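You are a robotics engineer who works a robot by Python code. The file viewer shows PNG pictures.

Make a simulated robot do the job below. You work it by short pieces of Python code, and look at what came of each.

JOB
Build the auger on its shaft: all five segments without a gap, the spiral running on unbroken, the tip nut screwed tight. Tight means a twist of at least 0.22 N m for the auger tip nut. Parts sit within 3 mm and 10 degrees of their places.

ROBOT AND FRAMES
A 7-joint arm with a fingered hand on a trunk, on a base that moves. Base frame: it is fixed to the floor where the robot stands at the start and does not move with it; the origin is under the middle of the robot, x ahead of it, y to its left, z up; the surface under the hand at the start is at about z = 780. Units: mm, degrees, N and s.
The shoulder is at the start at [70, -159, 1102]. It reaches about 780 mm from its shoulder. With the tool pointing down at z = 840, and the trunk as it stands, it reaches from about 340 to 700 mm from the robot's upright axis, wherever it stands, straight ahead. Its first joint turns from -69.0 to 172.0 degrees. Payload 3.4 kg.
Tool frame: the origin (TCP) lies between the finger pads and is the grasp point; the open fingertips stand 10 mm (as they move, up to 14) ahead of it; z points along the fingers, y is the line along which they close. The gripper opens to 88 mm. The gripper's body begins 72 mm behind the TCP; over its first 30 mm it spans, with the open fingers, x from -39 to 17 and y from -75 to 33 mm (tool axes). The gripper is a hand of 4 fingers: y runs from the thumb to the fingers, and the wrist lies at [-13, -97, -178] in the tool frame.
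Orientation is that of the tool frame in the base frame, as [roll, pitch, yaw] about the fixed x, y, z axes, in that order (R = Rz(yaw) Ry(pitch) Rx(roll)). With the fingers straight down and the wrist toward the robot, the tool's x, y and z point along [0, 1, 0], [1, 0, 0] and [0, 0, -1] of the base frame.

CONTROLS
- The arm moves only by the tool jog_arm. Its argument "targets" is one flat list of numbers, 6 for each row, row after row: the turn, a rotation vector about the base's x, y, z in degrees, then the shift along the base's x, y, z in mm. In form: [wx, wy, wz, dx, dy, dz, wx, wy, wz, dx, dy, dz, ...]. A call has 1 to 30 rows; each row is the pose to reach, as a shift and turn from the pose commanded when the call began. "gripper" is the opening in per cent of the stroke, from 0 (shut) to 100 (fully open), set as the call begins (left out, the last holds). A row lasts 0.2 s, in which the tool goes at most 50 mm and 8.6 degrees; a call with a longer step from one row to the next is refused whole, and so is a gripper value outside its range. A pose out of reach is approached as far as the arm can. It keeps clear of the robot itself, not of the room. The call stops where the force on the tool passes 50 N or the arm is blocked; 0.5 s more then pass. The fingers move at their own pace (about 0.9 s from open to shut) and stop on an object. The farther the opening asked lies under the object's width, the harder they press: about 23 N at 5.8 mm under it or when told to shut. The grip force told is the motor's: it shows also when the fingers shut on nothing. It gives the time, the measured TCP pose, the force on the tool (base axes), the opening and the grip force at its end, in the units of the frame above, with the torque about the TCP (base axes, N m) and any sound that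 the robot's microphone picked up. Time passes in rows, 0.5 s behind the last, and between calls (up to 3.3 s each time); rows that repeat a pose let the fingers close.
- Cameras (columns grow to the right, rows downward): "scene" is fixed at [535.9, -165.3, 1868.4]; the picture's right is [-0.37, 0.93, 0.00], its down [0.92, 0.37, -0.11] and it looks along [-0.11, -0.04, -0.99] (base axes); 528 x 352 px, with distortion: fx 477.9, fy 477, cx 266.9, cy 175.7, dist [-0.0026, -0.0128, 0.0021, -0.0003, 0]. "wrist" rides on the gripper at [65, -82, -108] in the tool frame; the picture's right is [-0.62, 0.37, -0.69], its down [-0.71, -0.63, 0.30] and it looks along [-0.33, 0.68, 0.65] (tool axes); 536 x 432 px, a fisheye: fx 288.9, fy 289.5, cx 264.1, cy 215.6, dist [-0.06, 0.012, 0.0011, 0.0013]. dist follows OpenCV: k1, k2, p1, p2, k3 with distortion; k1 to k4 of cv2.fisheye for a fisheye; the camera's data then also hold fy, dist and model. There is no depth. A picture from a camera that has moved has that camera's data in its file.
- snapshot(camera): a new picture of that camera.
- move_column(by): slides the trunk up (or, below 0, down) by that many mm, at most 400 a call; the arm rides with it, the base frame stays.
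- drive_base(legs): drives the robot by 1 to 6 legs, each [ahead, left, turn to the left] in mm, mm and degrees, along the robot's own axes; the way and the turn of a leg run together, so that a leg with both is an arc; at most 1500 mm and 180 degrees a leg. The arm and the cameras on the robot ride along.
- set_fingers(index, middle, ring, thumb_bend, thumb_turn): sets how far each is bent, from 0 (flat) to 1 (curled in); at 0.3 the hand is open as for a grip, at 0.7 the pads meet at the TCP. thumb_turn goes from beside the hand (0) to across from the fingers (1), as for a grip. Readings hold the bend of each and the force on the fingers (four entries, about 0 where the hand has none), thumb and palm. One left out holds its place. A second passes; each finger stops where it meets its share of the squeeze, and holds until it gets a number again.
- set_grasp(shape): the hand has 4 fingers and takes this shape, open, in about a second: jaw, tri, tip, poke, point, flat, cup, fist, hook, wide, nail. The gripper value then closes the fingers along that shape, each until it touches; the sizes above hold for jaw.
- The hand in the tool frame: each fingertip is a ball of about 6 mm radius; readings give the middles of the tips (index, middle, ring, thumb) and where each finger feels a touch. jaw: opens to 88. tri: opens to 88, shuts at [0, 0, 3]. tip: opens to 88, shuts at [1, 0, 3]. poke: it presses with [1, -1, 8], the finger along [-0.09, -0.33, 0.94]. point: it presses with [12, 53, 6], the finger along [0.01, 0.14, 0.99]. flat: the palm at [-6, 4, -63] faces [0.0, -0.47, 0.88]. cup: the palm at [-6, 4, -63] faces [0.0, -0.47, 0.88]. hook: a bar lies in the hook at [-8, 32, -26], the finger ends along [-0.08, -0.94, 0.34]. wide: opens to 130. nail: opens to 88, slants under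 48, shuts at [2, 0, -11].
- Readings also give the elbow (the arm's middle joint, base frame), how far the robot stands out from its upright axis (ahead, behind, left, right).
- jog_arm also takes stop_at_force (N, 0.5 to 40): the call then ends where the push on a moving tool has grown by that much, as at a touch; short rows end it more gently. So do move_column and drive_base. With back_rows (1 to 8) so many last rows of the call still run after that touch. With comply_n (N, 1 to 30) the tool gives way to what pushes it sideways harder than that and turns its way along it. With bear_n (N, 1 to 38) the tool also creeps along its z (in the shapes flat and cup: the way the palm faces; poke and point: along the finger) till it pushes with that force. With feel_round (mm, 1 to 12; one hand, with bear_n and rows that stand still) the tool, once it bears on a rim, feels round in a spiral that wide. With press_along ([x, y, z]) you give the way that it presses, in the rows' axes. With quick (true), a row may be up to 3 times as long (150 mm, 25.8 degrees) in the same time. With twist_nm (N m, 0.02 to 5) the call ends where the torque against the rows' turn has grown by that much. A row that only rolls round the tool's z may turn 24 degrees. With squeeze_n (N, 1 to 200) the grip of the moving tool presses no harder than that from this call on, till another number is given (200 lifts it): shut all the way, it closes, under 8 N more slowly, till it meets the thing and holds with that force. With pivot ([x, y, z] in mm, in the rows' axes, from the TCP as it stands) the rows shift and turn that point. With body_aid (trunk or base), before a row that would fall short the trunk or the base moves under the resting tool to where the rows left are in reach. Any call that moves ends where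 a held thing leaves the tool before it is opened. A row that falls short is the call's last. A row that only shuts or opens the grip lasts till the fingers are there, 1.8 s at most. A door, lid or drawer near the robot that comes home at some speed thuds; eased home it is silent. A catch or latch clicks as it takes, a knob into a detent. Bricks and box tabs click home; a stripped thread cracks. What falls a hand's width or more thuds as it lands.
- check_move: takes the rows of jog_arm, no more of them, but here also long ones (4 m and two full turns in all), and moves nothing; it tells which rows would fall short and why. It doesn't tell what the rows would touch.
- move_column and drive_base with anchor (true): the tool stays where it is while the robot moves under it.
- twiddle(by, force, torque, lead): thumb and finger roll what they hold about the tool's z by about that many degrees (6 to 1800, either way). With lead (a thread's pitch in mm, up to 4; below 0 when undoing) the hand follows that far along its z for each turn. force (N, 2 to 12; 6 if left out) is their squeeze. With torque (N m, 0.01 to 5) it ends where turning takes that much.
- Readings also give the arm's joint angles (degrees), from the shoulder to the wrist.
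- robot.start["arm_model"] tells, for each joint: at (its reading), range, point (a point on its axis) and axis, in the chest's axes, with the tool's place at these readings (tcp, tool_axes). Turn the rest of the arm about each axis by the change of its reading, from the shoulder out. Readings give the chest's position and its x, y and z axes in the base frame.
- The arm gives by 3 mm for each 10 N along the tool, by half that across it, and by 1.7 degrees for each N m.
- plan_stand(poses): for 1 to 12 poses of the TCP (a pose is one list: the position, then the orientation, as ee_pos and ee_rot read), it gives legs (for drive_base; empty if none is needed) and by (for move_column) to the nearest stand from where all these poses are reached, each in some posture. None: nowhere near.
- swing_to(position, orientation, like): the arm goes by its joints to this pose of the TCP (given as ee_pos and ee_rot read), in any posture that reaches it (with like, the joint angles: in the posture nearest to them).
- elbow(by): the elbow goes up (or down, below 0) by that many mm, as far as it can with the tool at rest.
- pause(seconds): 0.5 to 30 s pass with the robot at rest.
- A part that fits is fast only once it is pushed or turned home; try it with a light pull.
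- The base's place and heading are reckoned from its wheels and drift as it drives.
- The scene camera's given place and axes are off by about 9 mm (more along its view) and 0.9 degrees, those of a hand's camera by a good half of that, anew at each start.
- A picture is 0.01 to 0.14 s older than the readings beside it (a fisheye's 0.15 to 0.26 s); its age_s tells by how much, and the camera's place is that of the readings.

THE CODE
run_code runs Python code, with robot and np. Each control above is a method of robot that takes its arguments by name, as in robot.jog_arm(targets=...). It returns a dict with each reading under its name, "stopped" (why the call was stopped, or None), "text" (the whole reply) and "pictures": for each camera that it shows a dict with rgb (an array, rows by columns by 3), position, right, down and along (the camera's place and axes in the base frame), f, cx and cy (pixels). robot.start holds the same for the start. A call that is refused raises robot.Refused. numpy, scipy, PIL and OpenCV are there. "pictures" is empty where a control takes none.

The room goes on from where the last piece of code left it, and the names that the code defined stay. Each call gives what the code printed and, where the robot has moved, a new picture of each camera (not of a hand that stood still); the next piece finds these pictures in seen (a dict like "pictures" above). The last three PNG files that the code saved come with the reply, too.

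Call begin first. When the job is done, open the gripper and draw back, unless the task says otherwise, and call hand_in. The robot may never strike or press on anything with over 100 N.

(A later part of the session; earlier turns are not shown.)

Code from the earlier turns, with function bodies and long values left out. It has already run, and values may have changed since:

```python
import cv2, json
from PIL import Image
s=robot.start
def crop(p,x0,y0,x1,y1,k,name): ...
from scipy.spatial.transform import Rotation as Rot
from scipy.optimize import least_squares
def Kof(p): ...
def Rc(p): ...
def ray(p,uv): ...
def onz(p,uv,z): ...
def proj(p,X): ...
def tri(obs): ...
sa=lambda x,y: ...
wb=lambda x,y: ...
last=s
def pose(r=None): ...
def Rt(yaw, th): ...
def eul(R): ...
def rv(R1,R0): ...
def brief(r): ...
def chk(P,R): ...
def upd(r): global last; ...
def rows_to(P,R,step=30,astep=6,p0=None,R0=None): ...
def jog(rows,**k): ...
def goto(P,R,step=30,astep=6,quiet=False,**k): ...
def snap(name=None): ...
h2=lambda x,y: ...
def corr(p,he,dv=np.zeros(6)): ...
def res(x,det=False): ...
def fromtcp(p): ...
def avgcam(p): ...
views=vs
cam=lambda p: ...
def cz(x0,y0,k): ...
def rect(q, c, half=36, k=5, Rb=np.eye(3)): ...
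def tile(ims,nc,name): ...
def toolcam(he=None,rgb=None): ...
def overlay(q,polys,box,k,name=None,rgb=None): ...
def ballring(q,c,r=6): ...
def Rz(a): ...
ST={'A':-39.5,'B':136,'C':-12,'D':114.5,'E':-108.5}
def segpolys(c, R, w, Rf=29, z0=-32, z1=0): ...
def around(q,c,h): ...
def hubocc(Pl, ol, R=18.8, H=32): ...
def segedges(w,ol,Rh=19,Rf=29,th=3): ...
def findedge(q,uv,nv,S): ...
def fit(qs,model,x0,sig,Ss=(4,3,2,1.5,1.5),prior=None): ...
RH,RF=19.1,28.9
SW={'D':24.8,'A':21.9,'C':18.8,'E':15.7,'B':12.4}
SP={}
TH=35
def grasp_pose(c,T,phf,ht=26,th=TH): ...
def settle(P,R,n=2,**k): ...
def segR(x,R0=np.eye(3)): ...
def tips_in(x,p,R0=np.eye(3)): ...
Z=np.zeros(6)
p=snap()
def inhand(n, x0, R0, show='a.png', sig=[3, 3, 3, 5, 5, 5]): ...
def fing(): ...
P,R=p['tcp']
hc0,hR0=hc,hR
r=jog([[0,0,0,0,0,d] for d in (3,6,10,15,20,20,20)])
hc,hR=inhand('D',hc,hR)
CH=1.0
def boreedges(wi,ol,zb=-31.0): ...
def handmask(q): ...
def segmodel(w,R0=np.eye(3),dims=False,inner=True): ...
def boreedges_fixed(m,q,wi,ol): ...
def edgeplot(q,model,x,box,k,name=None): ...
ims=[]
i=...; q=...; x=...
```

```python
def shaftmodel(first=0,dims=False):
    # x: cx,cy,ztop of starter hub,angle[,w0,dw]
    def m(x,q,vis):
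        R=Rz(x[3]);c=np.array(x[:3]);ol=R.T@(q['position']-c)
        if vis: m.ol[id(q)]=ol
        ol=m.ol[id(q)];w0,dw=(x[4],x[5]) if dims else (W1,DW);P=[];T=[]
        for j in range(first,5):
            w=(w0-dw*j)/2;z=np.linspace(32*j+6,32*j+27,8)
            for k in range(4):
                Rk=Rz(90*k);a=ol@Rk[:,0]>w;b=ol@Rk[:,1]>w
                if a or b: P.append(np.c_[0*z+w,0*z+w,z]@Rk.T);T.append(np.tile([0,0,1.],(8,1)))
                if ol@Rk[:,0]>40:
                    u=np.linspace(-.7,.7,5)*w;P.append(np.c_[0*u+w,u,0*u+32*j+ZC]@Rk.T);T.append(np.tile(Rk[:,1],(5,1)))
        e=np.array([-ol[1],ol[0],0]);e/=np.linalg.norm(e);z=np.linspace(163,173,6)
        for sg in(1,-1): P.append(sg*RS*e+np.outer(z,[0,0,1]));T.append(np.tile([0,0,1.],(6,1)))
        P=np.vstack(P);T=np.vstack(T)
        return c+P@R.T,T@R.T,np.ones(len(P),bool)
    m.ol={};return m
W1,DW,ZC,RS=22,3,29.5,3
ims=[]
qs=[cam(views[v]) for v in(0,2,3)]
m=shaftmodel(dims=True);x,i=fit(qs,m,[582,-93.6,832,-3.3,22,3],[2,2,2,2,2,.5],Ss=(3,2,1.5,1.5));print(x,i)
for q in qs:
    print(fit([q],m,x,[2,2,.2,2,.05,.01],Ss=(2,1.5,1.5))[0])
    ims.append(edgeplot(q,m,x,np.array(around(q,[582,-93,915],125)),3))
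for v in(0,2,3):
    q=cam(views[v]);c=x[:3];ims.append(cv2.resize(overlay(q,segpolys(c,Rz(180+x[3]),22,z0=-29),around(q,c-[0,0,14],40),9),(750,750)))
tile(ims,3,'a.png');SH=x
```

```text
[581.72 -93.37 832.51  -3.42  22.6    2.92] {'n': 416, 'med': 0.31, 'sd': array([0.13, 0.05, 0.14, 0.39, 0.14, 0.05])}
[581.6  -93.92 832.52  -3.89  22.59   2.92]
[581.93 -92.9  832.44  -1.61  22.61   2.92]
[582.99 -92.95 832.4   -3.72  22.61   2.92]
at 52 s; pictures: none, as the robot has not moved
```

View /workdir/runs/start0/a.png

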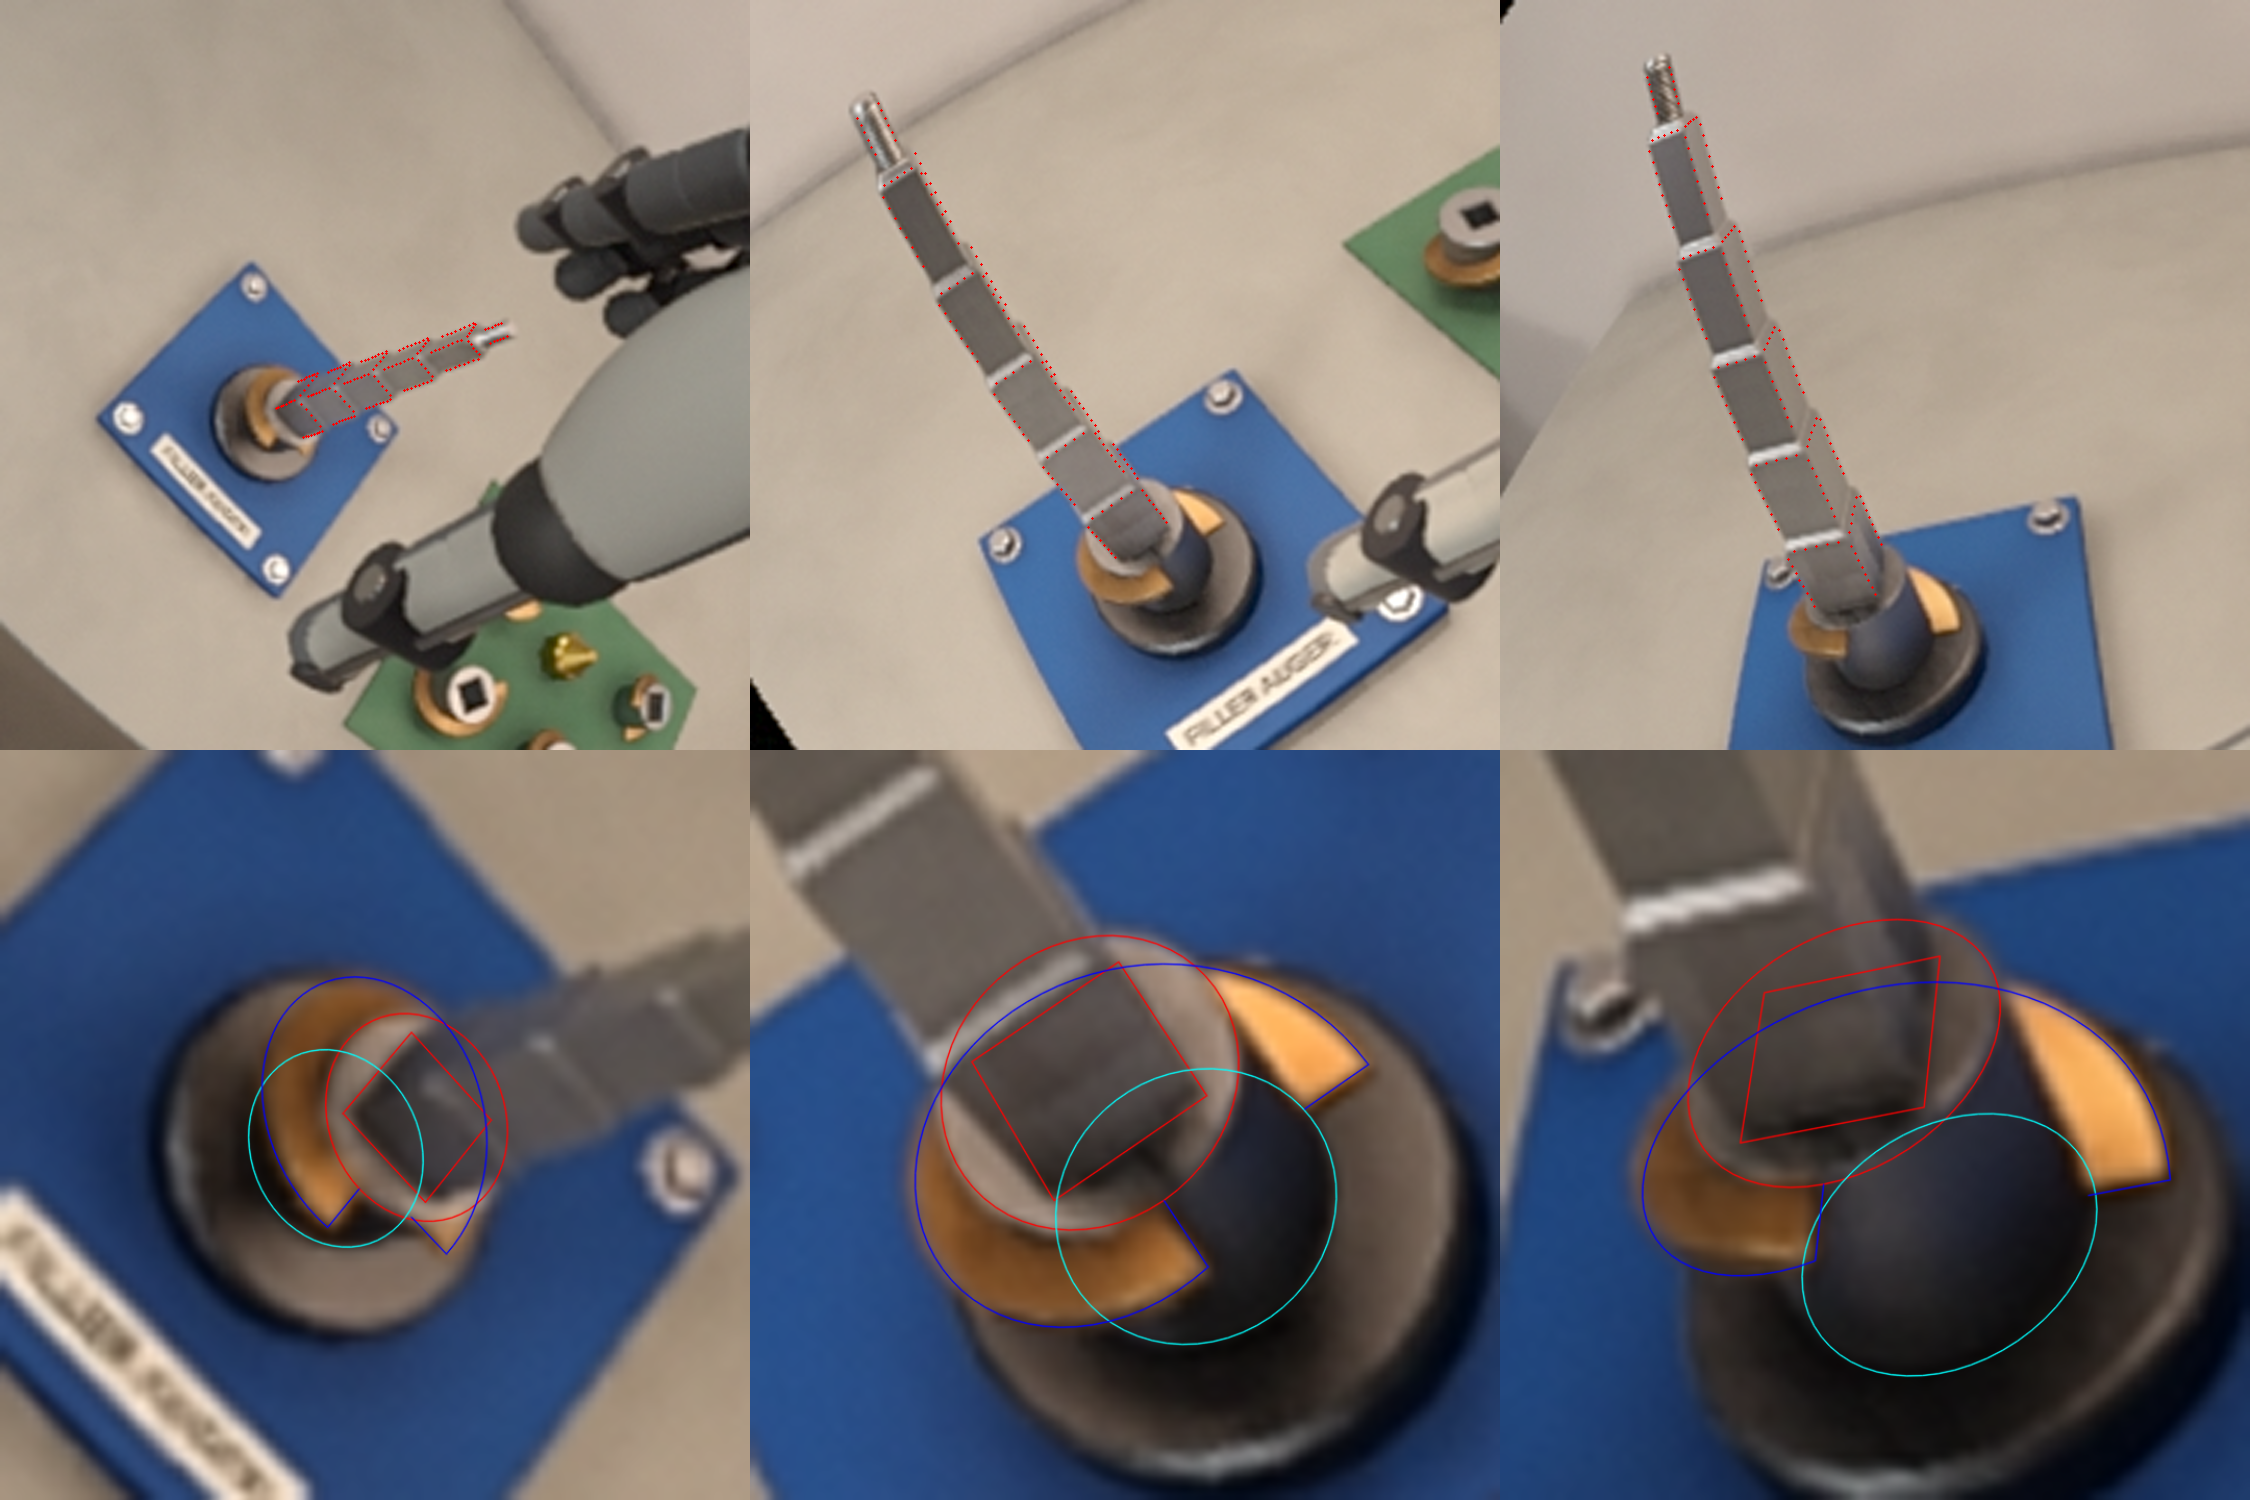

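```python
SW={'D':25.1,'A':22.1,'C':19.1,'E':16.1,'B':13.1};CH=.95;W1,DW=22.5,2.95
AX=np.array([582.0,-93.3]);Z0=832.4;AL=-3.3
def inhand(n,x0,R0,show='a.png',sig=[3,3,3,5,5,5],p=None):
    p=p or snap();q=toolcam(rgb=p['rgb']);q['mask']=handmask(q);m=segmodel(SW[n],R0)
    x,i=fit([q],m,[*x0,0,0,0],sig,Ss=(5,4,3,2,1.5,1.5));R=segR(x,R0)
    P,Rw=p['tcp'];Rs=Rw@R
    print('inhand',x[:3],'d',x[3:],'n',i['n'],i['med'],'| world',P+Rw@x[:3],'axis(deg)',np.degrees(Rs[:2,2]),'T %.1f'%np.degrees(np.arctan2(Rs[1,0],Rs[0,0])))
    if show: edgeplot(q,m,x,np.array(around(q,x[:3],70)),6,show)
    return x[:3],R
def toolfor(c,T):
    R=Rz(T)@hR.T;return np.array(c,float)-R@hc,R
def segnow():
    P,R=pose();Rs=R@hR;c=P+R@hc
    print('seg top',c,'bottom',c-32*Rs[:,2],'axis',np.degrees(Rs[:2,2]),'T %.1f'%np.degrees(np.arctan2(Rs[1,0],Rs[0,0])),'F',last.get('mean force',last['contact_force']))
r=goto([590,-450,920],Rt(45,TH),step=20)
r=goto([570,-330,1075],Rt(30,TH),step=25)
hc,hR=inhand('D',hc,hR);fing()
P,R=toolfor([*AX,1070],90+AL);print(P,eul(R));print(chk(P,R));print(chk(P-[0,0,210],R))
```

```text
t 53.7 pos [589.9, -449.7, 920.4] rot [-179.7, -35.1, 45.1] F [1.0, -0.3, -2.6] T [0.0, 0.01, 0.0] open 30.5 gf 15.2 stop None
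t 55.9 pos [572.1, -330.5, 1074.8] rot [179.3, -35.4, 30.6] F [-0.1, 0.1, -2.5] T [-0.03, -0.01, 0.0] open 30.4 gf 15.3 stop None
view 16
inhand [ 0.84 -0.16 -1.95] d [0.12 0.29 0.95] n 121 0.24 | world [ 571.63 -330.26 1076.87] axis(deg) [-4.68 -1.33] T 89.9
ff [7.5, 5.3, 0.0, 0.0, 13.4, 0.0] tips [[6.4, 19.5, 3.9], [-7.9, 21.9, 2.0], [-20.8, -4.3, -54.5], [-0.9, -23.5, 2.5]] touch [[6.4, 16.9, 3.0], [-6.7, 18.1, 3.4], None, [-1.3, -19.7, 2.9]]
[ 582.3  -93.3 1067.9] [-179.26  -30.58   26.72]
every row is in reach
fingertips at the last pose, as now bent (base frame): [[597.0, -107.0, 1068.0], [586.0, -115.0, 1062.0], [538.0, -110.0, 1105.0], [570.0, -71.0, 1067.0]]
every row is in reach
fingertips at the last pose, as now bent (base frame): [[597.0, -107.0, 858.0], [586.0, -115.0, 852.0], [538.0, -110.0, 895.0], [570.0, -71.0, 857.0]]
at 56 s; pictures: scene, wrist, a.png
```

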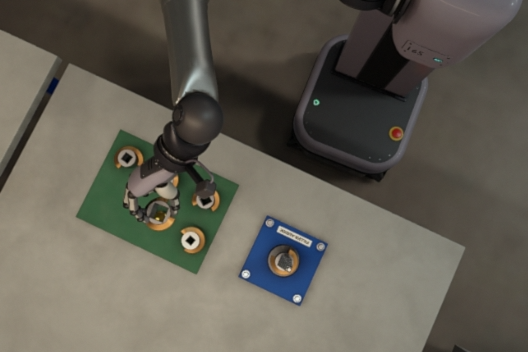

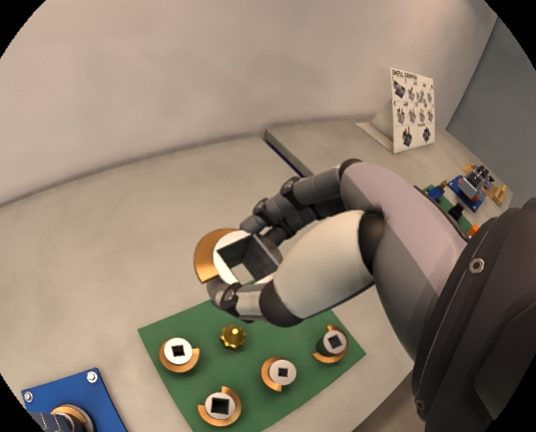

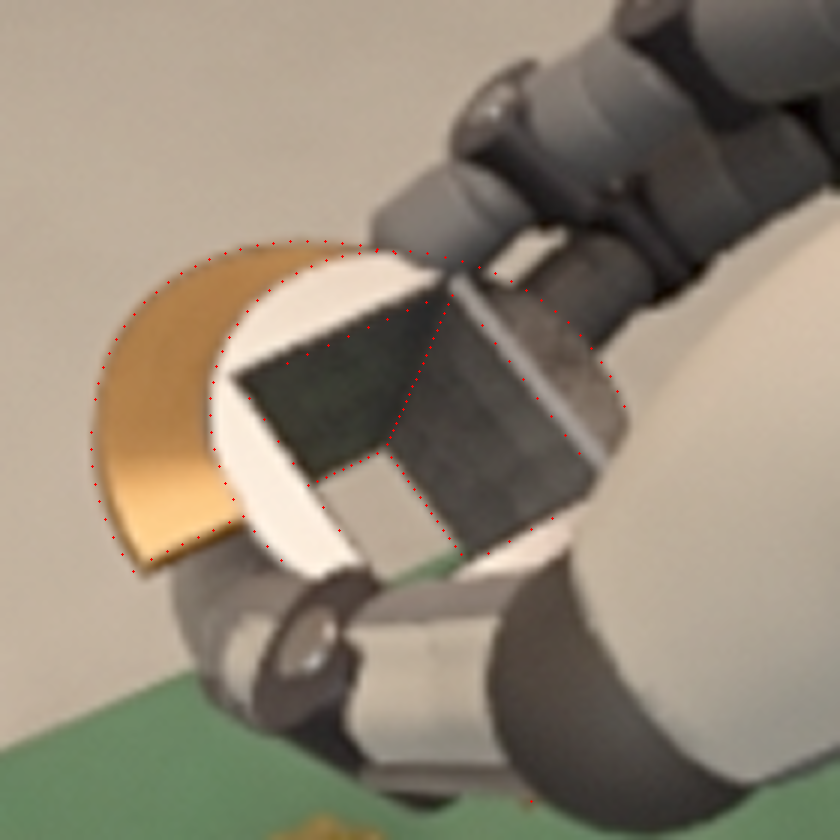

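```python
r=goto(P,R,step=25)
P,R=toolfor([*AX,1055],90+AL);r=goto(P,R,step=5);settle(P,R)
def shaftlook(p,first=0,name='b.png',h=110):
    q=cam(p);mk=handmask(q);c=toolcam()
    for zz in (0,-16,-32):
        t=np.linspace(0,2*np.pi,30);cv2.fillPoly(mk,[proj(c,hc+np.c_[21*np.cos(t),21*np.sin(t),0*t+zz]@hR.T).astype(np.int32)],1)
    q['mask']=mk;m=shaftmodel(first);x,i=fit([q],m,[*AX,Z0,AL],[2,2,1,.5],Ss=(4,3,2,1.5));print('shaft',x,i)
    if name: edgeplot(q,m,x,np.array(around(q,p['tcp'][0]-[0,0,50],h)),4,name)
    return x
p=snap();hc,hR=inhand('D',hc,hR,p=p,show=None);shaftlook(p);print(last['joint angles'],last['elbow'])
```

```text
t 59.1 pos [580.6, -93.3, 1069.1] rot [-179.1, -30.6, 26.2] F [-0.2, -0.7, -2.5] T [-0.02, -0.02, -0.01] open 30.5 gf 14.9 stop None
t 60.3 pos [584.3, -93.0, 1053.0] rot [-179.1, -30.5, 26.9] F [-0.1, -0.2, -2.6] T [0.01, -0.03, -0.01] open 31.3 gf 15.0 stop None
t 61.4 pos [581.4, -93.9, 1053.4] rot [-179.5, -30.4, 26.7] F [0.7, 0.3, -1.8] T [-0.01, -0.01, 0.02] open 31.4 gf 15.0 stop None
view 17
inhand [ 1.49  0.07 -2.01] d [-1.05 -1.   -1.76] n 110 0.24 | world [ 581.77  -93.96 1055.99] axis(deg) [-1.07 -1.36] T 85.5
shaft [582.3  -94.22 832.96  -3.32] {'n': 93, 'med': 0.24, 'sd': array([0.19, 0.28, 0.9 , 0.47])}
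[115.5, 36.2, 76.9, 101.9, 64.2, 90.4, -42.8] [291.6, -299.7, 1198.6]
at 62 s; pictures: scene, wrist, b.png
```

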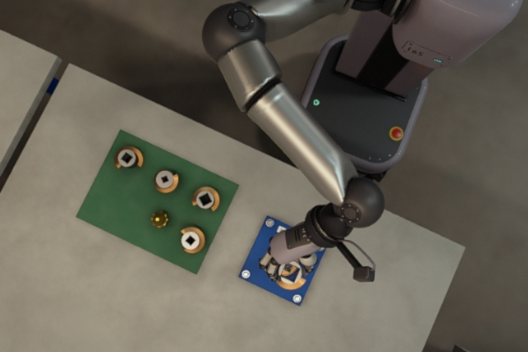

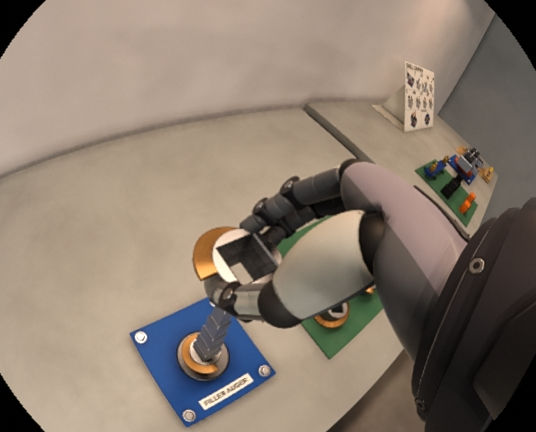

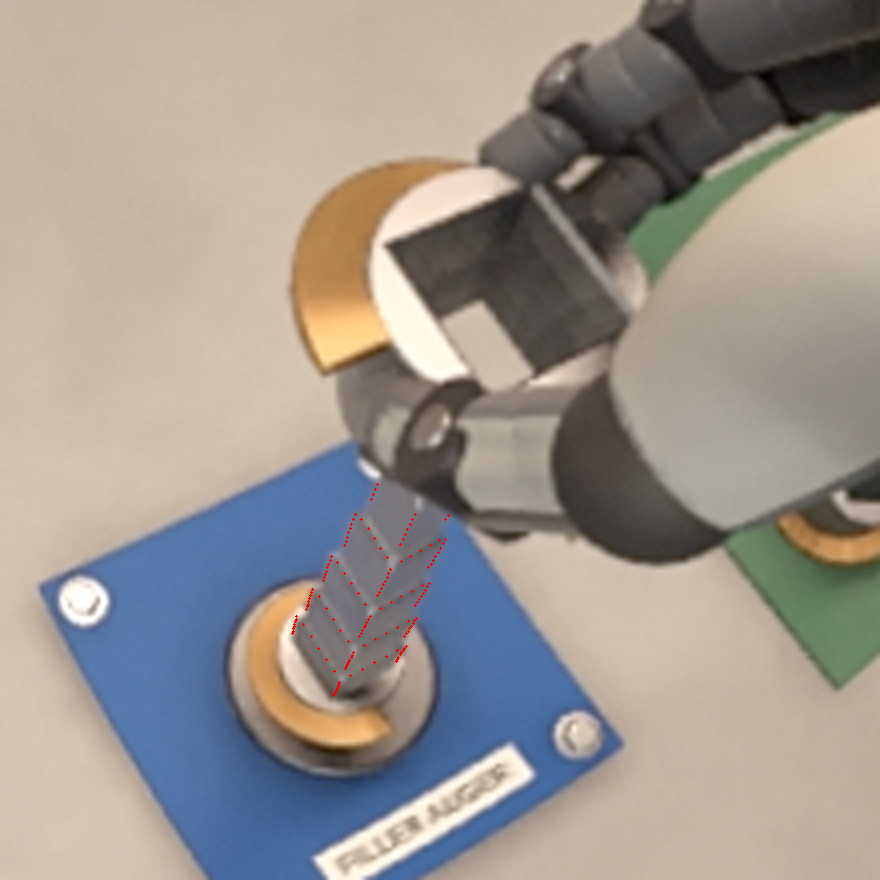

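```python
def down(dz,step=8,f=4,**k):
    n=int(np.ceil(abs(dz)/step));r=jog([[0,0,0,0,0,-dz*i/n] for i in range(1,n+1)],stop_at_force=f,**k);brief(r);return r
r=down(60)
if not r['stopped']: r=down(62)
p=snap();hc,hR=inhand('D',hc,hR,p=p,show='a.png');shaftlook(p);fing();print(last['joint angles'],last['elbow'])
```

```text
t 64.9 pos [581.3, -93.2, 992.8] rot [-179.6, -30.4, 26.7] F [0.9, -0.2, -2.6] T [-0.05, -0.01, -0.03] open 30.8 gf 15.7 stop None
t 68.0 pos [581.8, -94.5, 931.7] rot [-179.6, -30.4, 26.7] F [0.1, -0.2, -2.3] T [-0.01, 0.01, 0.0] open 30.8 gf 15.1 stop None
view 18
inhand [ 1.66 -0.25 -2.08] d [-0.08 -0.66  0.63] n 77 0.21 | world [582.24 -93.91 934.33] axis(deg) [-1.63 -0.56] T 85.4
shaft [582.95 -94.26 832.72  -3.62] {'n': 44, 'med': 0.37, 'sd': array([0.2 , 0.33, 0.47, 0.44])}
ff [8.3, 5.9, 0.0, 0.0, 14.1, 0.0] tips [[6.9, 19.1, 3.9], [-6.1, 21.9, 2.3], [-20.8, -4.3, -54.5], [1.3, -24.0, 2.2]] touch [[5.7, 16.9, 3.4], [-5.5, 17.5, 1.2], None, [1.3, -20.1, 2.7]]
[104.0, 35.9, 69.0, 105.2, 51.5, 83.4, -31.0] [307.7, -300.0, 1153.1]
at 68 s; pictures: scene, wrist, a.png, b.png
```

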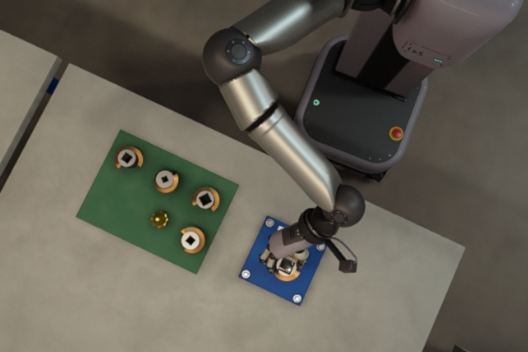

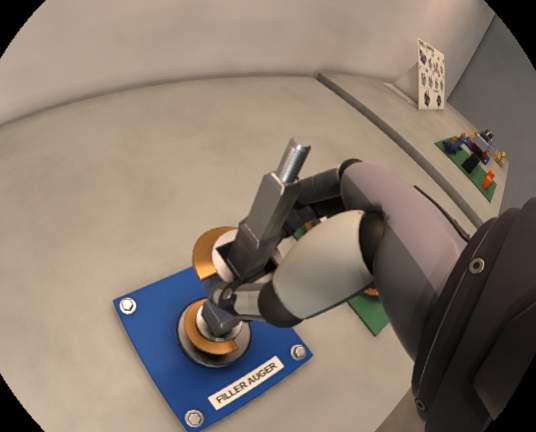

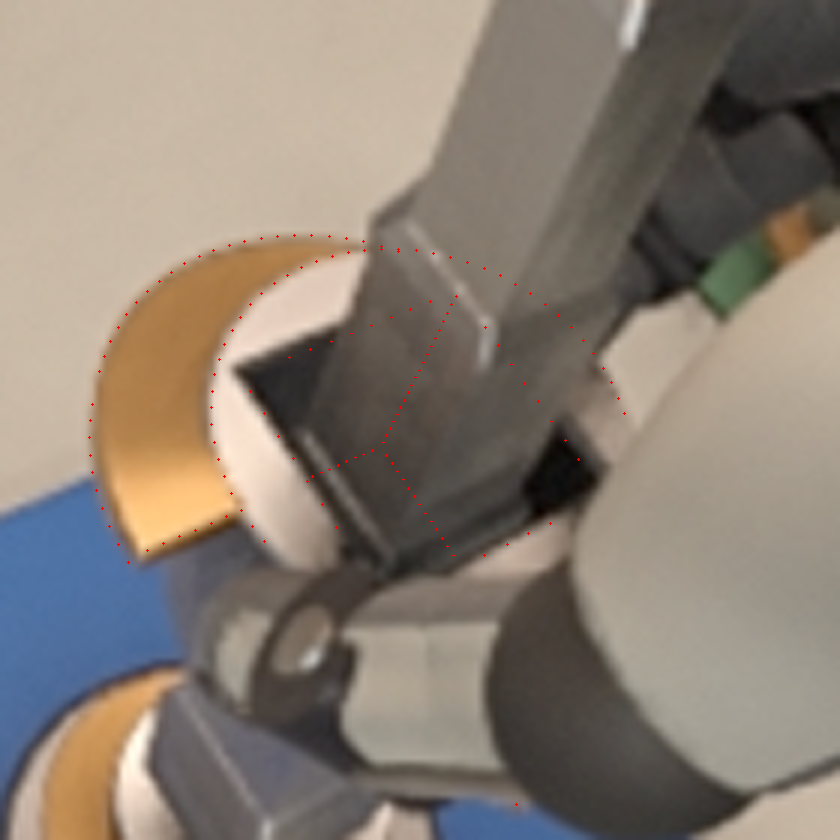

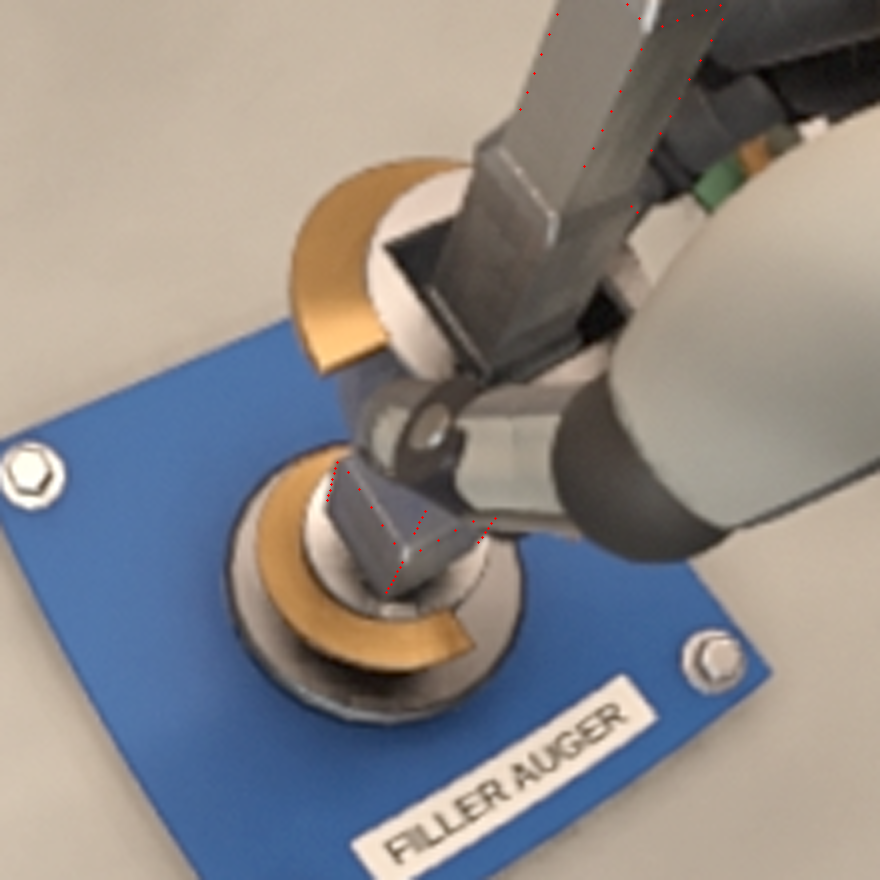

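```python
r=jog([[0,0.4,1.0,0.3,0,-3]]*2);segnow()
r=down(32,step=5);segnow()
if not r['stopped']:
    r=down(40,step=3,f=5);segnow();fing()
p=snap();crop(p,120,150,340,370,4,'a.png');segnow()
```

```text
seg top [583.05 -94.31 929.83] bottom [583.74 -93.93 897.84] axis [-1.23 -0.67] T 86.3 F [-0.2, 1.1, -2.4]
t 71.5 pos [582.4, -93.4, 895.9] rot [-179.2, -30.1, 27.4] F [0.2, 0.9, -1.6] T [0.02, 0.03, 0.03] open 30.7 gf 14.7 stop None
seg top [582.65 -93.02 898.53] bottom [583.34 -92.53 866.54] axis [-1.24 -0.87] T 86.3 F [0.2, 0.9, -1.6]
t 75.0 pos [581.8, -94.3, 863.3] rot [-179.4, -30.1, 27.4] F [-0.3, -0.5, 0.4] T [-0.04, 0.01, 0.01] open 30.7 gf 15.1 stop stopped in row 14: the force on the tool changed by as much as was asked; the commanded pose now lies on the row's line, as far along as the tool got
seg top [582.05 -93.91 865.93] bottom [582.79 -93.51 833.94] axis [-1.32 -0.72] T 86.2 F [-0.3, -0.5, 0.4]
ff [7.9, 6.1, 0.0, 0.1, 13.5, 0.0] tips [[7.7, 19.9, 4.3], [-6.1, 21.9, 2.3], [-20.8, -4.3, -54.5], [-0.4, -23.7, 1.5]] touch [[6.2, 16.5, 2.9], [-6.4, 17.6, 2.3], None, [1.9, -19.5, 1.8]]
view 19
seg top [582.05 -93.91 866.03] bottom [582.79 -93.51 834.04] axis [-1.32 -0.72] T 86.2 F [-0.31, -0.22, 0.64]
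at 75 s; pictures: scene, wrist, a.png
```

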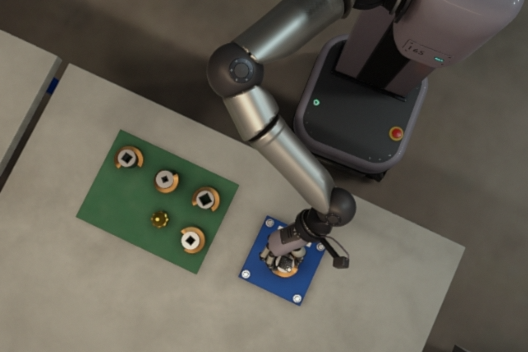

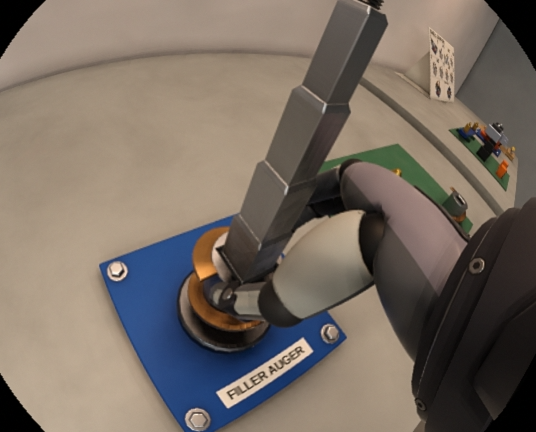

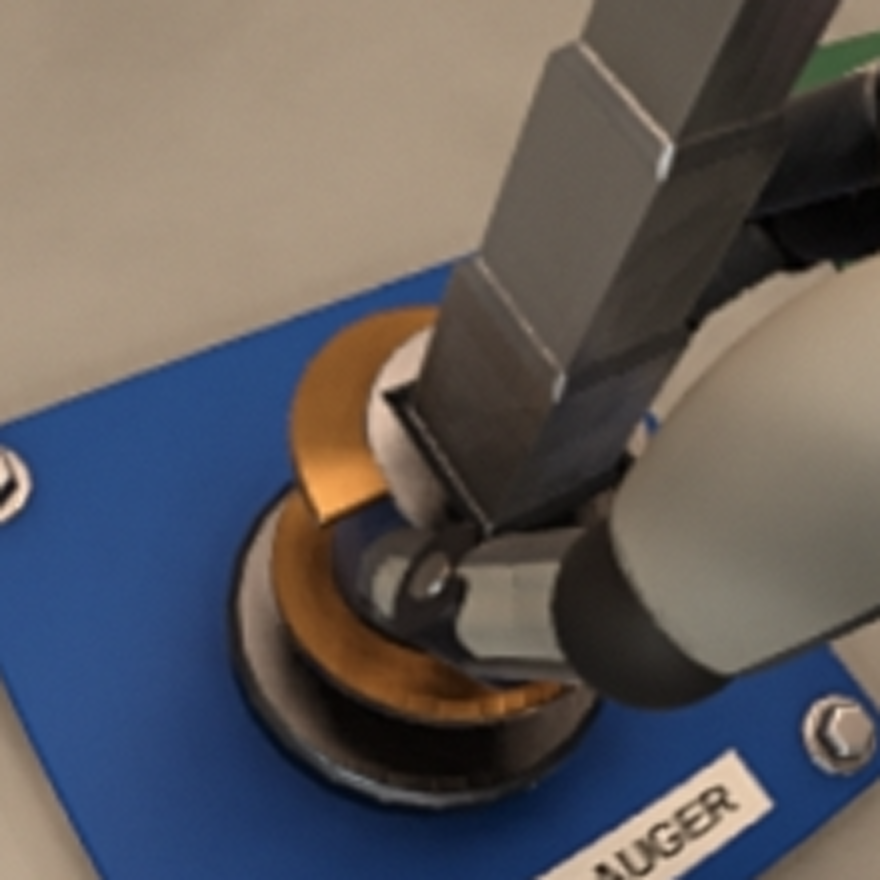

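```python
r=down(3,step=.7,f=5);upd(robot.pause(seconds=.5));segnow()
r=jog([Z]*5,gripper=72);brief(r);fing()
def retreat(back=70,up=25):
    P,R=pose();h=np.cross([0,0,1],R[:,1]);h/=np.linalg.norm(h)
    r=jog([np.r_[0,0,0,0,0,6],np.r_[0,0,0,0,0,12]]+[np.r_[0,0,0,-h*back*t+[0,0,12+(up-12)*t]] for t in(.1,.25,.5,.75,1)],stop_at_force=6);brief(r)
retreat()
r=goto([480,-160,880],Rt(35,55),step=20);p=snap()
q=cam(p);crop(p,*around(q,[*AX,860],70),7,'a.png')
overlay(q,segpolys([*AX,Z0+32],Rz(90+AL),25,z0=-29)+segpolys([*AX,Z0],Rz(180+AL),25,z0=-29),around(q,[*AX,860],70),7,'b.png');
```

```text
t 76.6 pos [581.7, -94.2, 862.9] rot [-179.5, -30.2, 27.5] F [-0.6, -0.8, 3.2] T [-0.08, -0.05, 0.0] open 30.7 gf 14.8 stop None
seg top [581.94 -93.81 865.43] bottom [582.75 -93.43 833.45] axis [-1.45 -0.69] T 86.2 F [0.09, -0.02, 5.19]
t 80.4 pos [582.1, -94.2, 863.3] rot [-179.5, -30.2, 27.5] F [-0.4, -1.0, 0.9] T [-0.01, 0.01, -0.04] open 64.9 gf 0.1 stop None
ff [0.0, 0.1, 0.0, 0.0, 0.0, 0.0] tips [[8.2, 37.8, 4.0], [-6.7, 36.6, 2.9], [-21.4, -6.0, -47.2], [-0.2, -38.8, 3.0]] touch None
t 84.3 pos [520.2, -126.4, 885.7] rot [-179.5, -30.3, 27.6] F [0.6, 0.2, 0.7] T [0.0, -0.01, 0.01] open 64.9 gf 0.1 stop None
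t 86.0 pos [480.6, -160.3, 878.9] rot [-179.5, -54.9, 34.6] F [0.6, -0.6, 0.2] T [0.0, -0.02, -0.02] open 64.9 gf 0.0 stop None
view 20
at 86 s; pictures: scene, wrist, a.png, b.png
```

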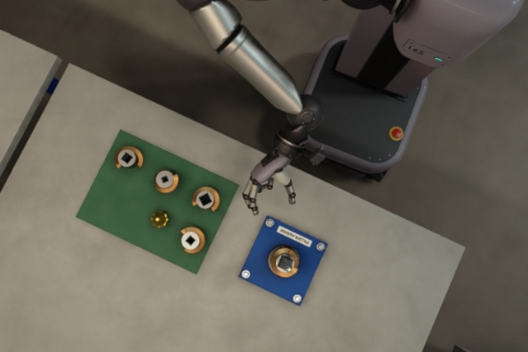

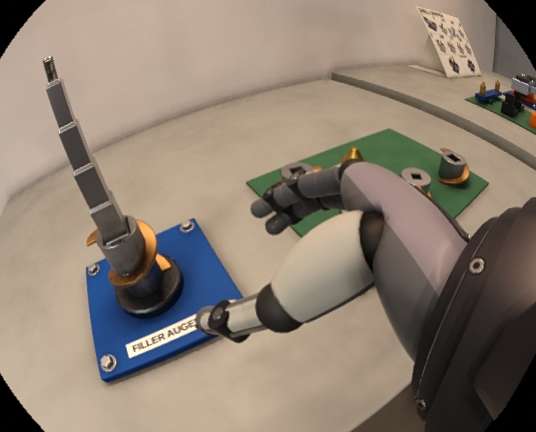

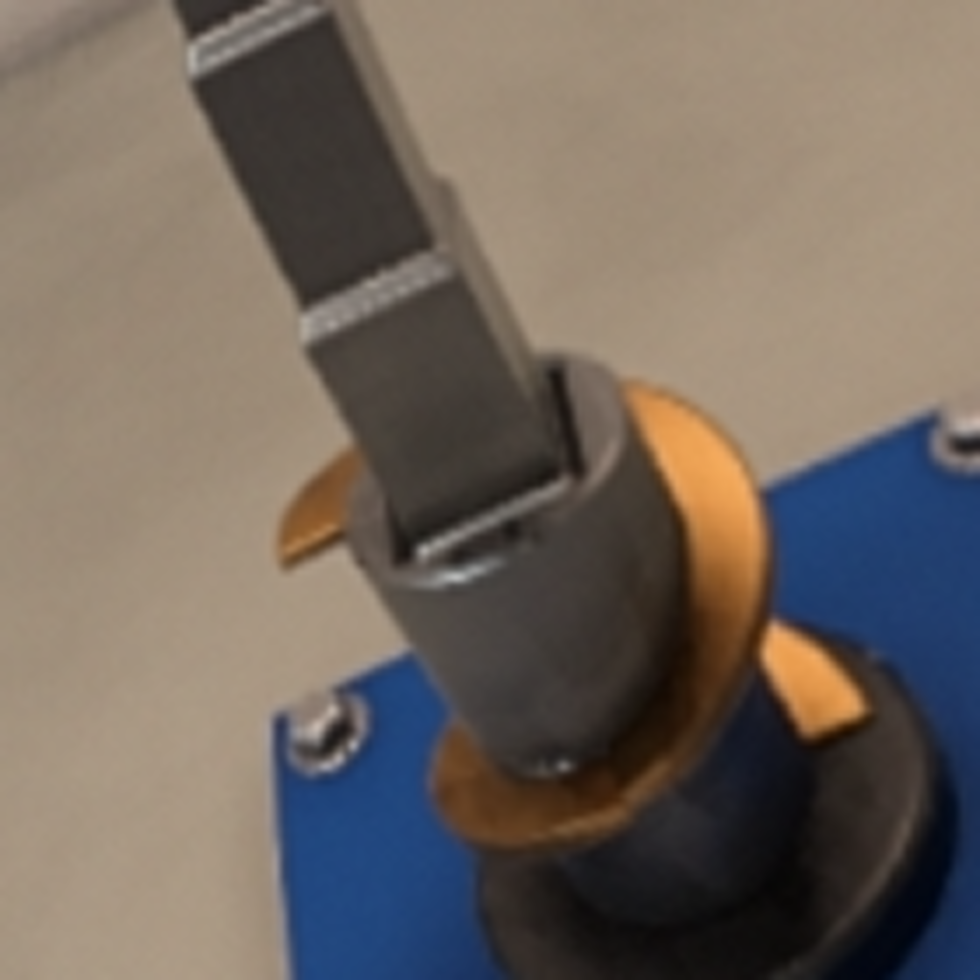

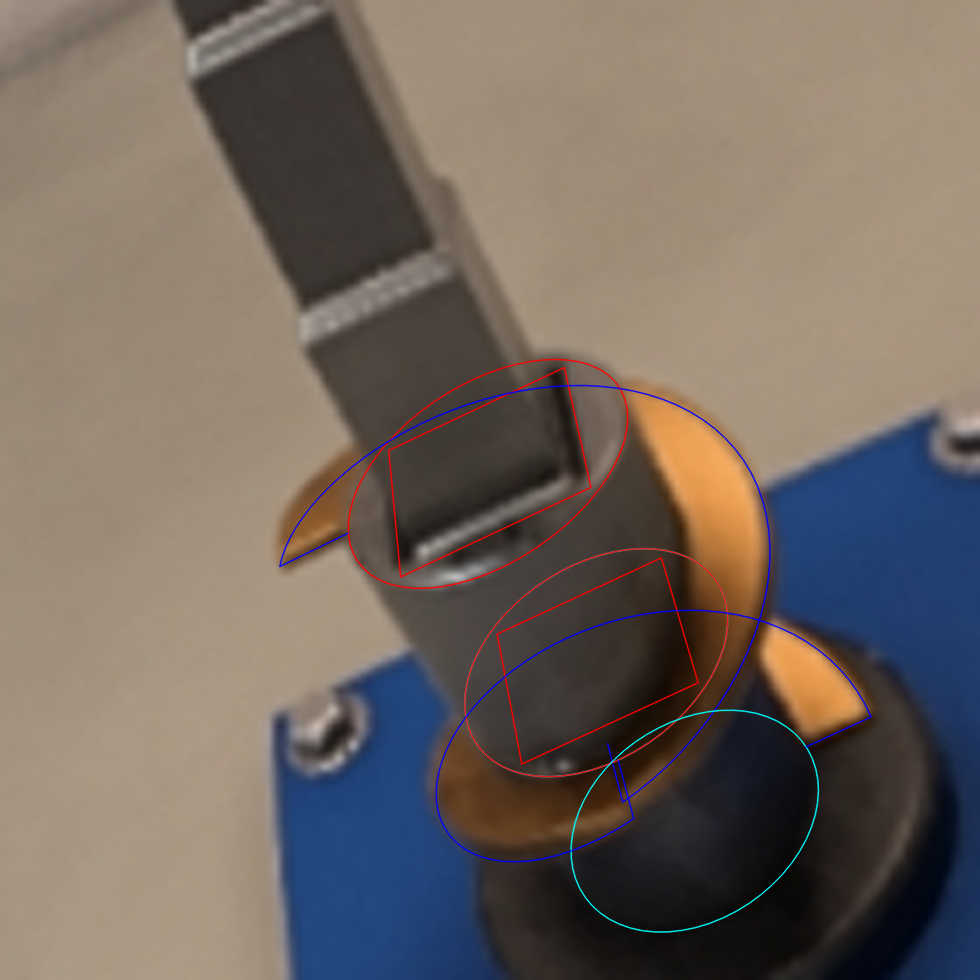

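```python
for yaw in (-71,-62,132,140):
  for z in (1055,893):
    print(yaw,z,chk([*AX,z],Rt(yaw,33)).split('\n')[0][:420])
def ps(lst): 
    r=robot.plan_stand(poses=[[*map(float,P),*map(float,eul(R))] for P,R in lst]);return r['text']
for yaw in(-71,138): print(yaw,ps([([*AX,z],Rt(yaw,33)) for z in(1060,980,893)]))
```

```text
-71 1055 would fall short: row 1 (row 1: joint 2, 6 at its end (1 is at the shoulder); short by 20.0 mm and 10.0 degrees; no clear posture reaches the last pose from here; it does with the base 100.0 mm ahead and 0.0 to the left; it does with the tool turned by [8.0, -24.0, 16.0] degrees about the base axes; with body_aid the robot looks for a place from which the rows are in reach)
-71 893 would fall short: row 1 (row 1: joint 6 at its end (1 is at the shoulder); short by 11.0 mm and 8.0 degrees; no clear posture reaches the last pose from here; it does with the base 100.0 mm ahead and 0.0 to the left; it does with the tool turned by [8.0, -24.0, 16.0] degrees about the base axes; with body_aid the robot looks for a place from which the rows are in reach)
-62 1055 would fall short: row 1 (row 1: joint 2, 6 at its end (1 is at the shoulder); short by 11.0 mm and 5.0 degrees; no clear posture reaches the last pose from here; it does with the base 100.0 mm ahead and 0.0 to the left; it does with the tool turned by [12.0, -22.0, 16.0] degrees about the base axes; with body_aid the robot looks for a place from which the rows are in reach)
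-62 893 would fall short: row 1 (row 1: joint 6 at its end (1 is at the shoulder); short by 5.0 mm and 3.0 degrees; no clear posture reaches the last pose from here; it does with the base 100.0 mm ahead and 0.0 to the left; it does with the tool turned by [12.0, -22.0, 16.0] degrees about the base axes; with body_aid the robot looks for a place from which the rows are in reach)
132 1055 every row is in reach
132 893 every row is in reach
140 1055 every row is in reach
140 893 every row is in reach
-71 legs: [[150.0, 75.0, 0.0]]
by: 0.0
138 legs: [[75.0, -75.0, 0.0]]
by: 0.0
at 86 s; pictures: scene, wrist
```

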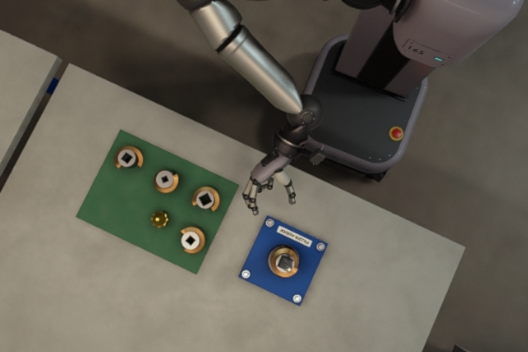

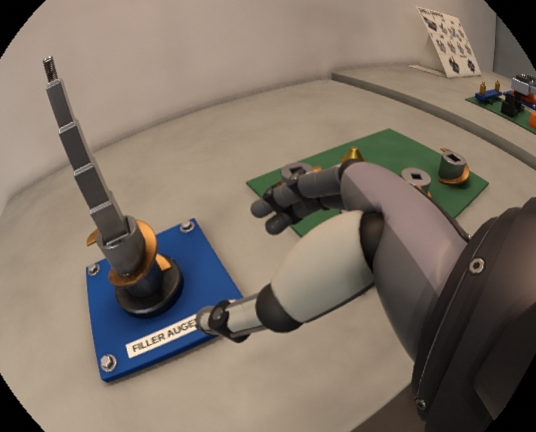

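```python
def chkpath(lst):
    p0,R0=pose();rows=[np.r_[rv(R,R0),np.array(P)-p0] for P,R in lst]
    return robot.check_move(targets=[float(v) for r in rows for v in r])['text'].split('\n')[0][:500]
TH=33
G,RG=grasp_pose(SP['A'],ST['A'],317,ht=27,th=TH);print(G,eul(RG))
Rp=Rt(133.7,TH)
print(chkpath([([490,-220,930],Rt(50,40)),(G+[0,0,100],RG),(G,RG),(G+[0,0,250],RG),([*AX,1065],Rp),([*AX,980],Rp),([*AX,893],Rp)]))
r=goto([490,-220,930],Rt(50,40))
r=goto(G+[0,0,90],RG,gripper=68);print(last['joint angles'],last['elbow'])
```

```text
[ 522.39 -303.04  812.27] [-180.    -33.     96.55]
every row is in reach
t 88.7 pos [489.3, -219.4, 928.8] rot [179.9, -39.8, 50.2] F [0.1, -0.8, 0.5] T [0.01, -0.01, 0.0] open 65.0 gf 0.0 stop None
t 93.0 pos [521.7, -301.6, 902.5] rot [-179.6, -32.8, 95.3] F [0.2, -0.1, -0.3] T [-0.01, 0.02, -0.02] open 61.3 gf 0.1 stop None
[39.3, 74.7, 147.9, 88.9, 107.0, 59.2, -173.4] [145.2, -428.4, 1010.1]
at 93 s; pictures: scene, wrist
```

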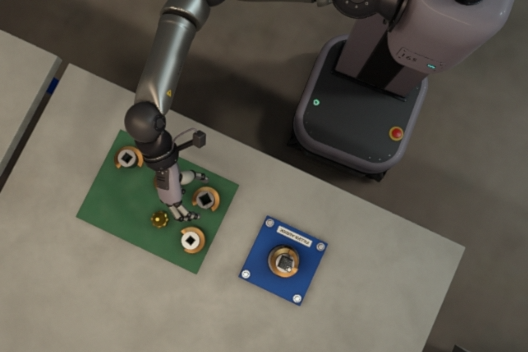

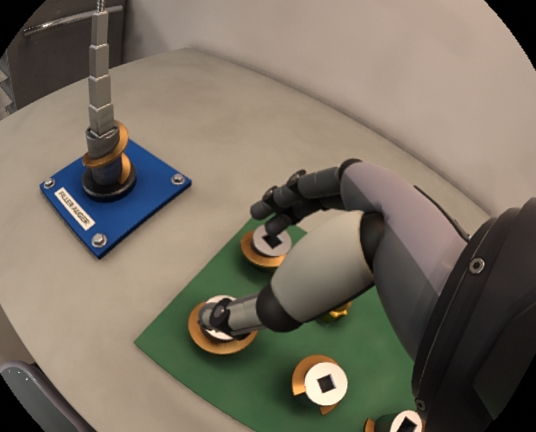

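```python
p=snap();q=cam(p)
m=shaftmodel(1);print(fit([q],m,[*AX,Z0,AL],[2,2,1,.5],Ss=(3,2,1.5)))
print(fit([cam(views[20])],m,[*AX,Z0,AL],[2,2,1,.5],Ss=(3,2,1.5)))
print(chkpath([(G+[0,0,30],RG),(G,RG)]))
AM=s['arm_model'];q0=np.array(AM['at']);LIM=np.array(AM['range'])
def fk(qj,chest=None):
    R=np.eye(3);t=np.zeros(3);pts=[]
    for a,pt,ax in zip(np.array(qj)-q0,AM['point'],AM['axis']):
        pt=np.array(pt);pts.append(R@pt+t);Rj=Rot.from_rotvec(np.array(ax)/np.linalg.norm(ax)*a,degrees=True).as_matrix()
        t=t+R@(pt-Rj@pt);R=R@Rj
    c=np.array(last['chest position'] if chest is None else chest)
    return R@AM['tcp']+t+c,R@np.array(AM['tool_axes']).T,np.array(pts)+c
print(fk(last['joint angles'])[0],eul(fk(last['joint angles'])[1]))
def ik(P,R,chest=None,seed=None,n=12):
    out=[];rng=np.random.default_rng(0);mid=LIM.mean(1);hw=(LIM[:,1]-LIM[:,0])/2
    for k in range(n if seed is None else 1):
        def f(x):
            p,r_,_=fk(x,chest);return np.r_[p-P,rv(r_,R)*4,3*((x-mid)/hw)**5]
        so=least_squares(f,np.clip(seed,LIM[:,0]+.1,LIM[:,1]-.1) if seed is not None else rng.uniform(*LIM.T),bounds=LIM.T,max_nfev=60)
        e=np.linalg.norm(so.fun[:6]);mg=np.minimum(so.x-LIM[:,0],LIM[:,1]-so.x).min()
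        if (e<2 or seed is not None) and not any(np.abs(o[0]-so.x).max()<15 for o in out): out.append((so.x.round(0),round(e,1),round(mg),fk(so.x,chest)[2][3].round()))
    return out
for nm,P,R in(('pick',G,RG),('top',[*AX,1060],Rp),('seat',[*AX,893],Rp)):
    print(nm);[print('  ',o) for o in ik(np.array(P),R)]
```

```text
view 21
(array([582.41, -90.99, 833.82,  -3.21]), {'n': 125, 'med': 0.26, 'sd': array([0.4 , 0.66, 0.25, 0.45])})
(array([582.83, -93.47, 831.55,  -3.61]), {'n': 131, 'med': 0.25, 'sd': array([0.64, 0.1 , 0.2 , 0.34])})
every row is in reach
[ 521.16 -302.02  902.74] [-179.98  -32.91   96.44]
pick
   (array([ 124.,   23.,  -27.,   85., -102.,   58.,   94.]), np.float64(0.0), 46, array([ 293., -280., 1167.]))
   (array([ 98.,  77.,  63.,  85., -42., -38., -16.]), np.float64(0.0), 59, array([ 159., -425., 1046.]))
   (array([121.,  71.,  32.,  85., -23., -34., -28.]), np.float64(0.0), 49, array([ 173., -418., 1080.]))
   (array([123.,  22., -28.,  85.,  80., -59., -86.]), np.float64(0.0), 45, array([ 296., -274., 1166.]))
   (array([108.,  75.,  51.,  85., 144.,  36., 161.]), np.float64(0.0), 11, array([ 163., -424., 1057.]))
top
   (array([ 131.,    2.,  -16.,   48., -121.,   88.,  130.]), np.float64(0.0), 25, array([ 299., -175., 1207.]))
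   (array([116.,  32.,  69.,  48., -26., -78., -19.]), np.float64(0.0), 37, array([ 302., -283., 1145.]))
   (array([132.,  11.,   3.,  48.,  39., -81., -44.]), np.float64(0.1), 34, array([ 294., -209., 1208.]))
   (array([109.,  33.,  85.,  48., 140.,  82., 166.]), np.float64(0.1), 6, array([ 307., -287., 1124.]))
seat
   (array([ 120.,    4.,  -10.,   61., -120.,   72.,  112.]), np.float64(0.0), 27, array([ 326., -183., 1159.]))
   (array([ 99.,  38.,  71.,  61., -30., -62., -28.]), np.float64(0.0), 53, array([ 304., -311., 1073.]))
   (array([120.,   8.,  -3.,  61.,  51., -68., -65.]), np.float64(0.1), 31, array([ 323., -201., 1160.]))
   (array([111.,  32.,  44.,  61.,  -4., -58., -40.]), np.float64(0.0), 55, array([ 308., -290., 1115.]))
   (array([ 90.,  40.,  87.,  61., 136.,  66., 158.]), np.float64(0.0), 14, array([ 303., -315., 1046.]))
at 93 s; pictures: scene, wrist
```

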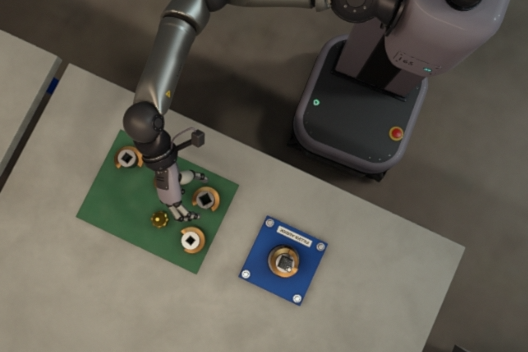

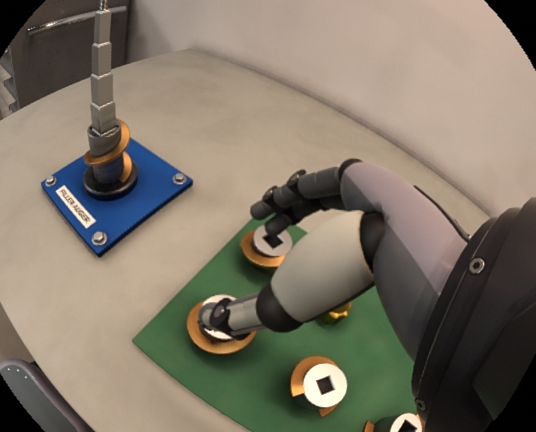

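```python
print(last['chest position'],last['trunk travel left (down, up)'])
Ph=np.array([500,-400,1130.]);Rh_=Rt(70,TH)
r=goto(Ph,Rh_,step=40);print(last['joint angles'],last['chest position'])
so=ik(Ph,Rh_,seed=np.array([120,50,40,85,-20,-40,-28.]));print(so)
r=upd(robot.swing_to(position=Ph.tolist(),orientation=eul(Rh_).tolist(),like=[float(v) for v in so[0][0]]));brief(r);print(r['joint angles'],r['elbow'],r['chest position'])
print(chkpath([(G+[0,0,100],RG),(G,RG),(G+[0,0,250],RG),([*AX,1065],Rp),([*AX,980],Rp),([*AX,893],Rp)]))
```

```text
[-0.0, -1.4, 1045.4] [-729.0, 111.0]
t 95.6 pos [499.5, -401.9, 1128.9] rot [179.9, -33.1, 70.1] F [0.6, 0.3, 0.9] T [0.0, 0.01, 0.01] open 61.3 gf 0.1 stop None
[170.8, 81.3, 31.2, 84.5, 110.7, 66.2, -150.0] [-0.3, -2.6, 1105.1]
[(array([122.,  85.,  87.,  84., -77., -72.,  32.]), np.float64(0.0), 43, array([ 116., -436., 1133.]))]
t 101.3 pos [499.7, -400.6, 1130.4] rot [179.9, -32.9, 69.9] F [-0.1, 0.7, 0.1] T [-0.02, 0.0, 0.03] open 61.3 gf 0.1 stop None
[136.7, 84.0, 71.4, 83.9, -75.8, -72.0, 32.0] [115.1, -435.0, 1133.4] [0.0, -2.3, 1100.0]
every row is in reach
at 101 s; pictures: scene, wrist
```

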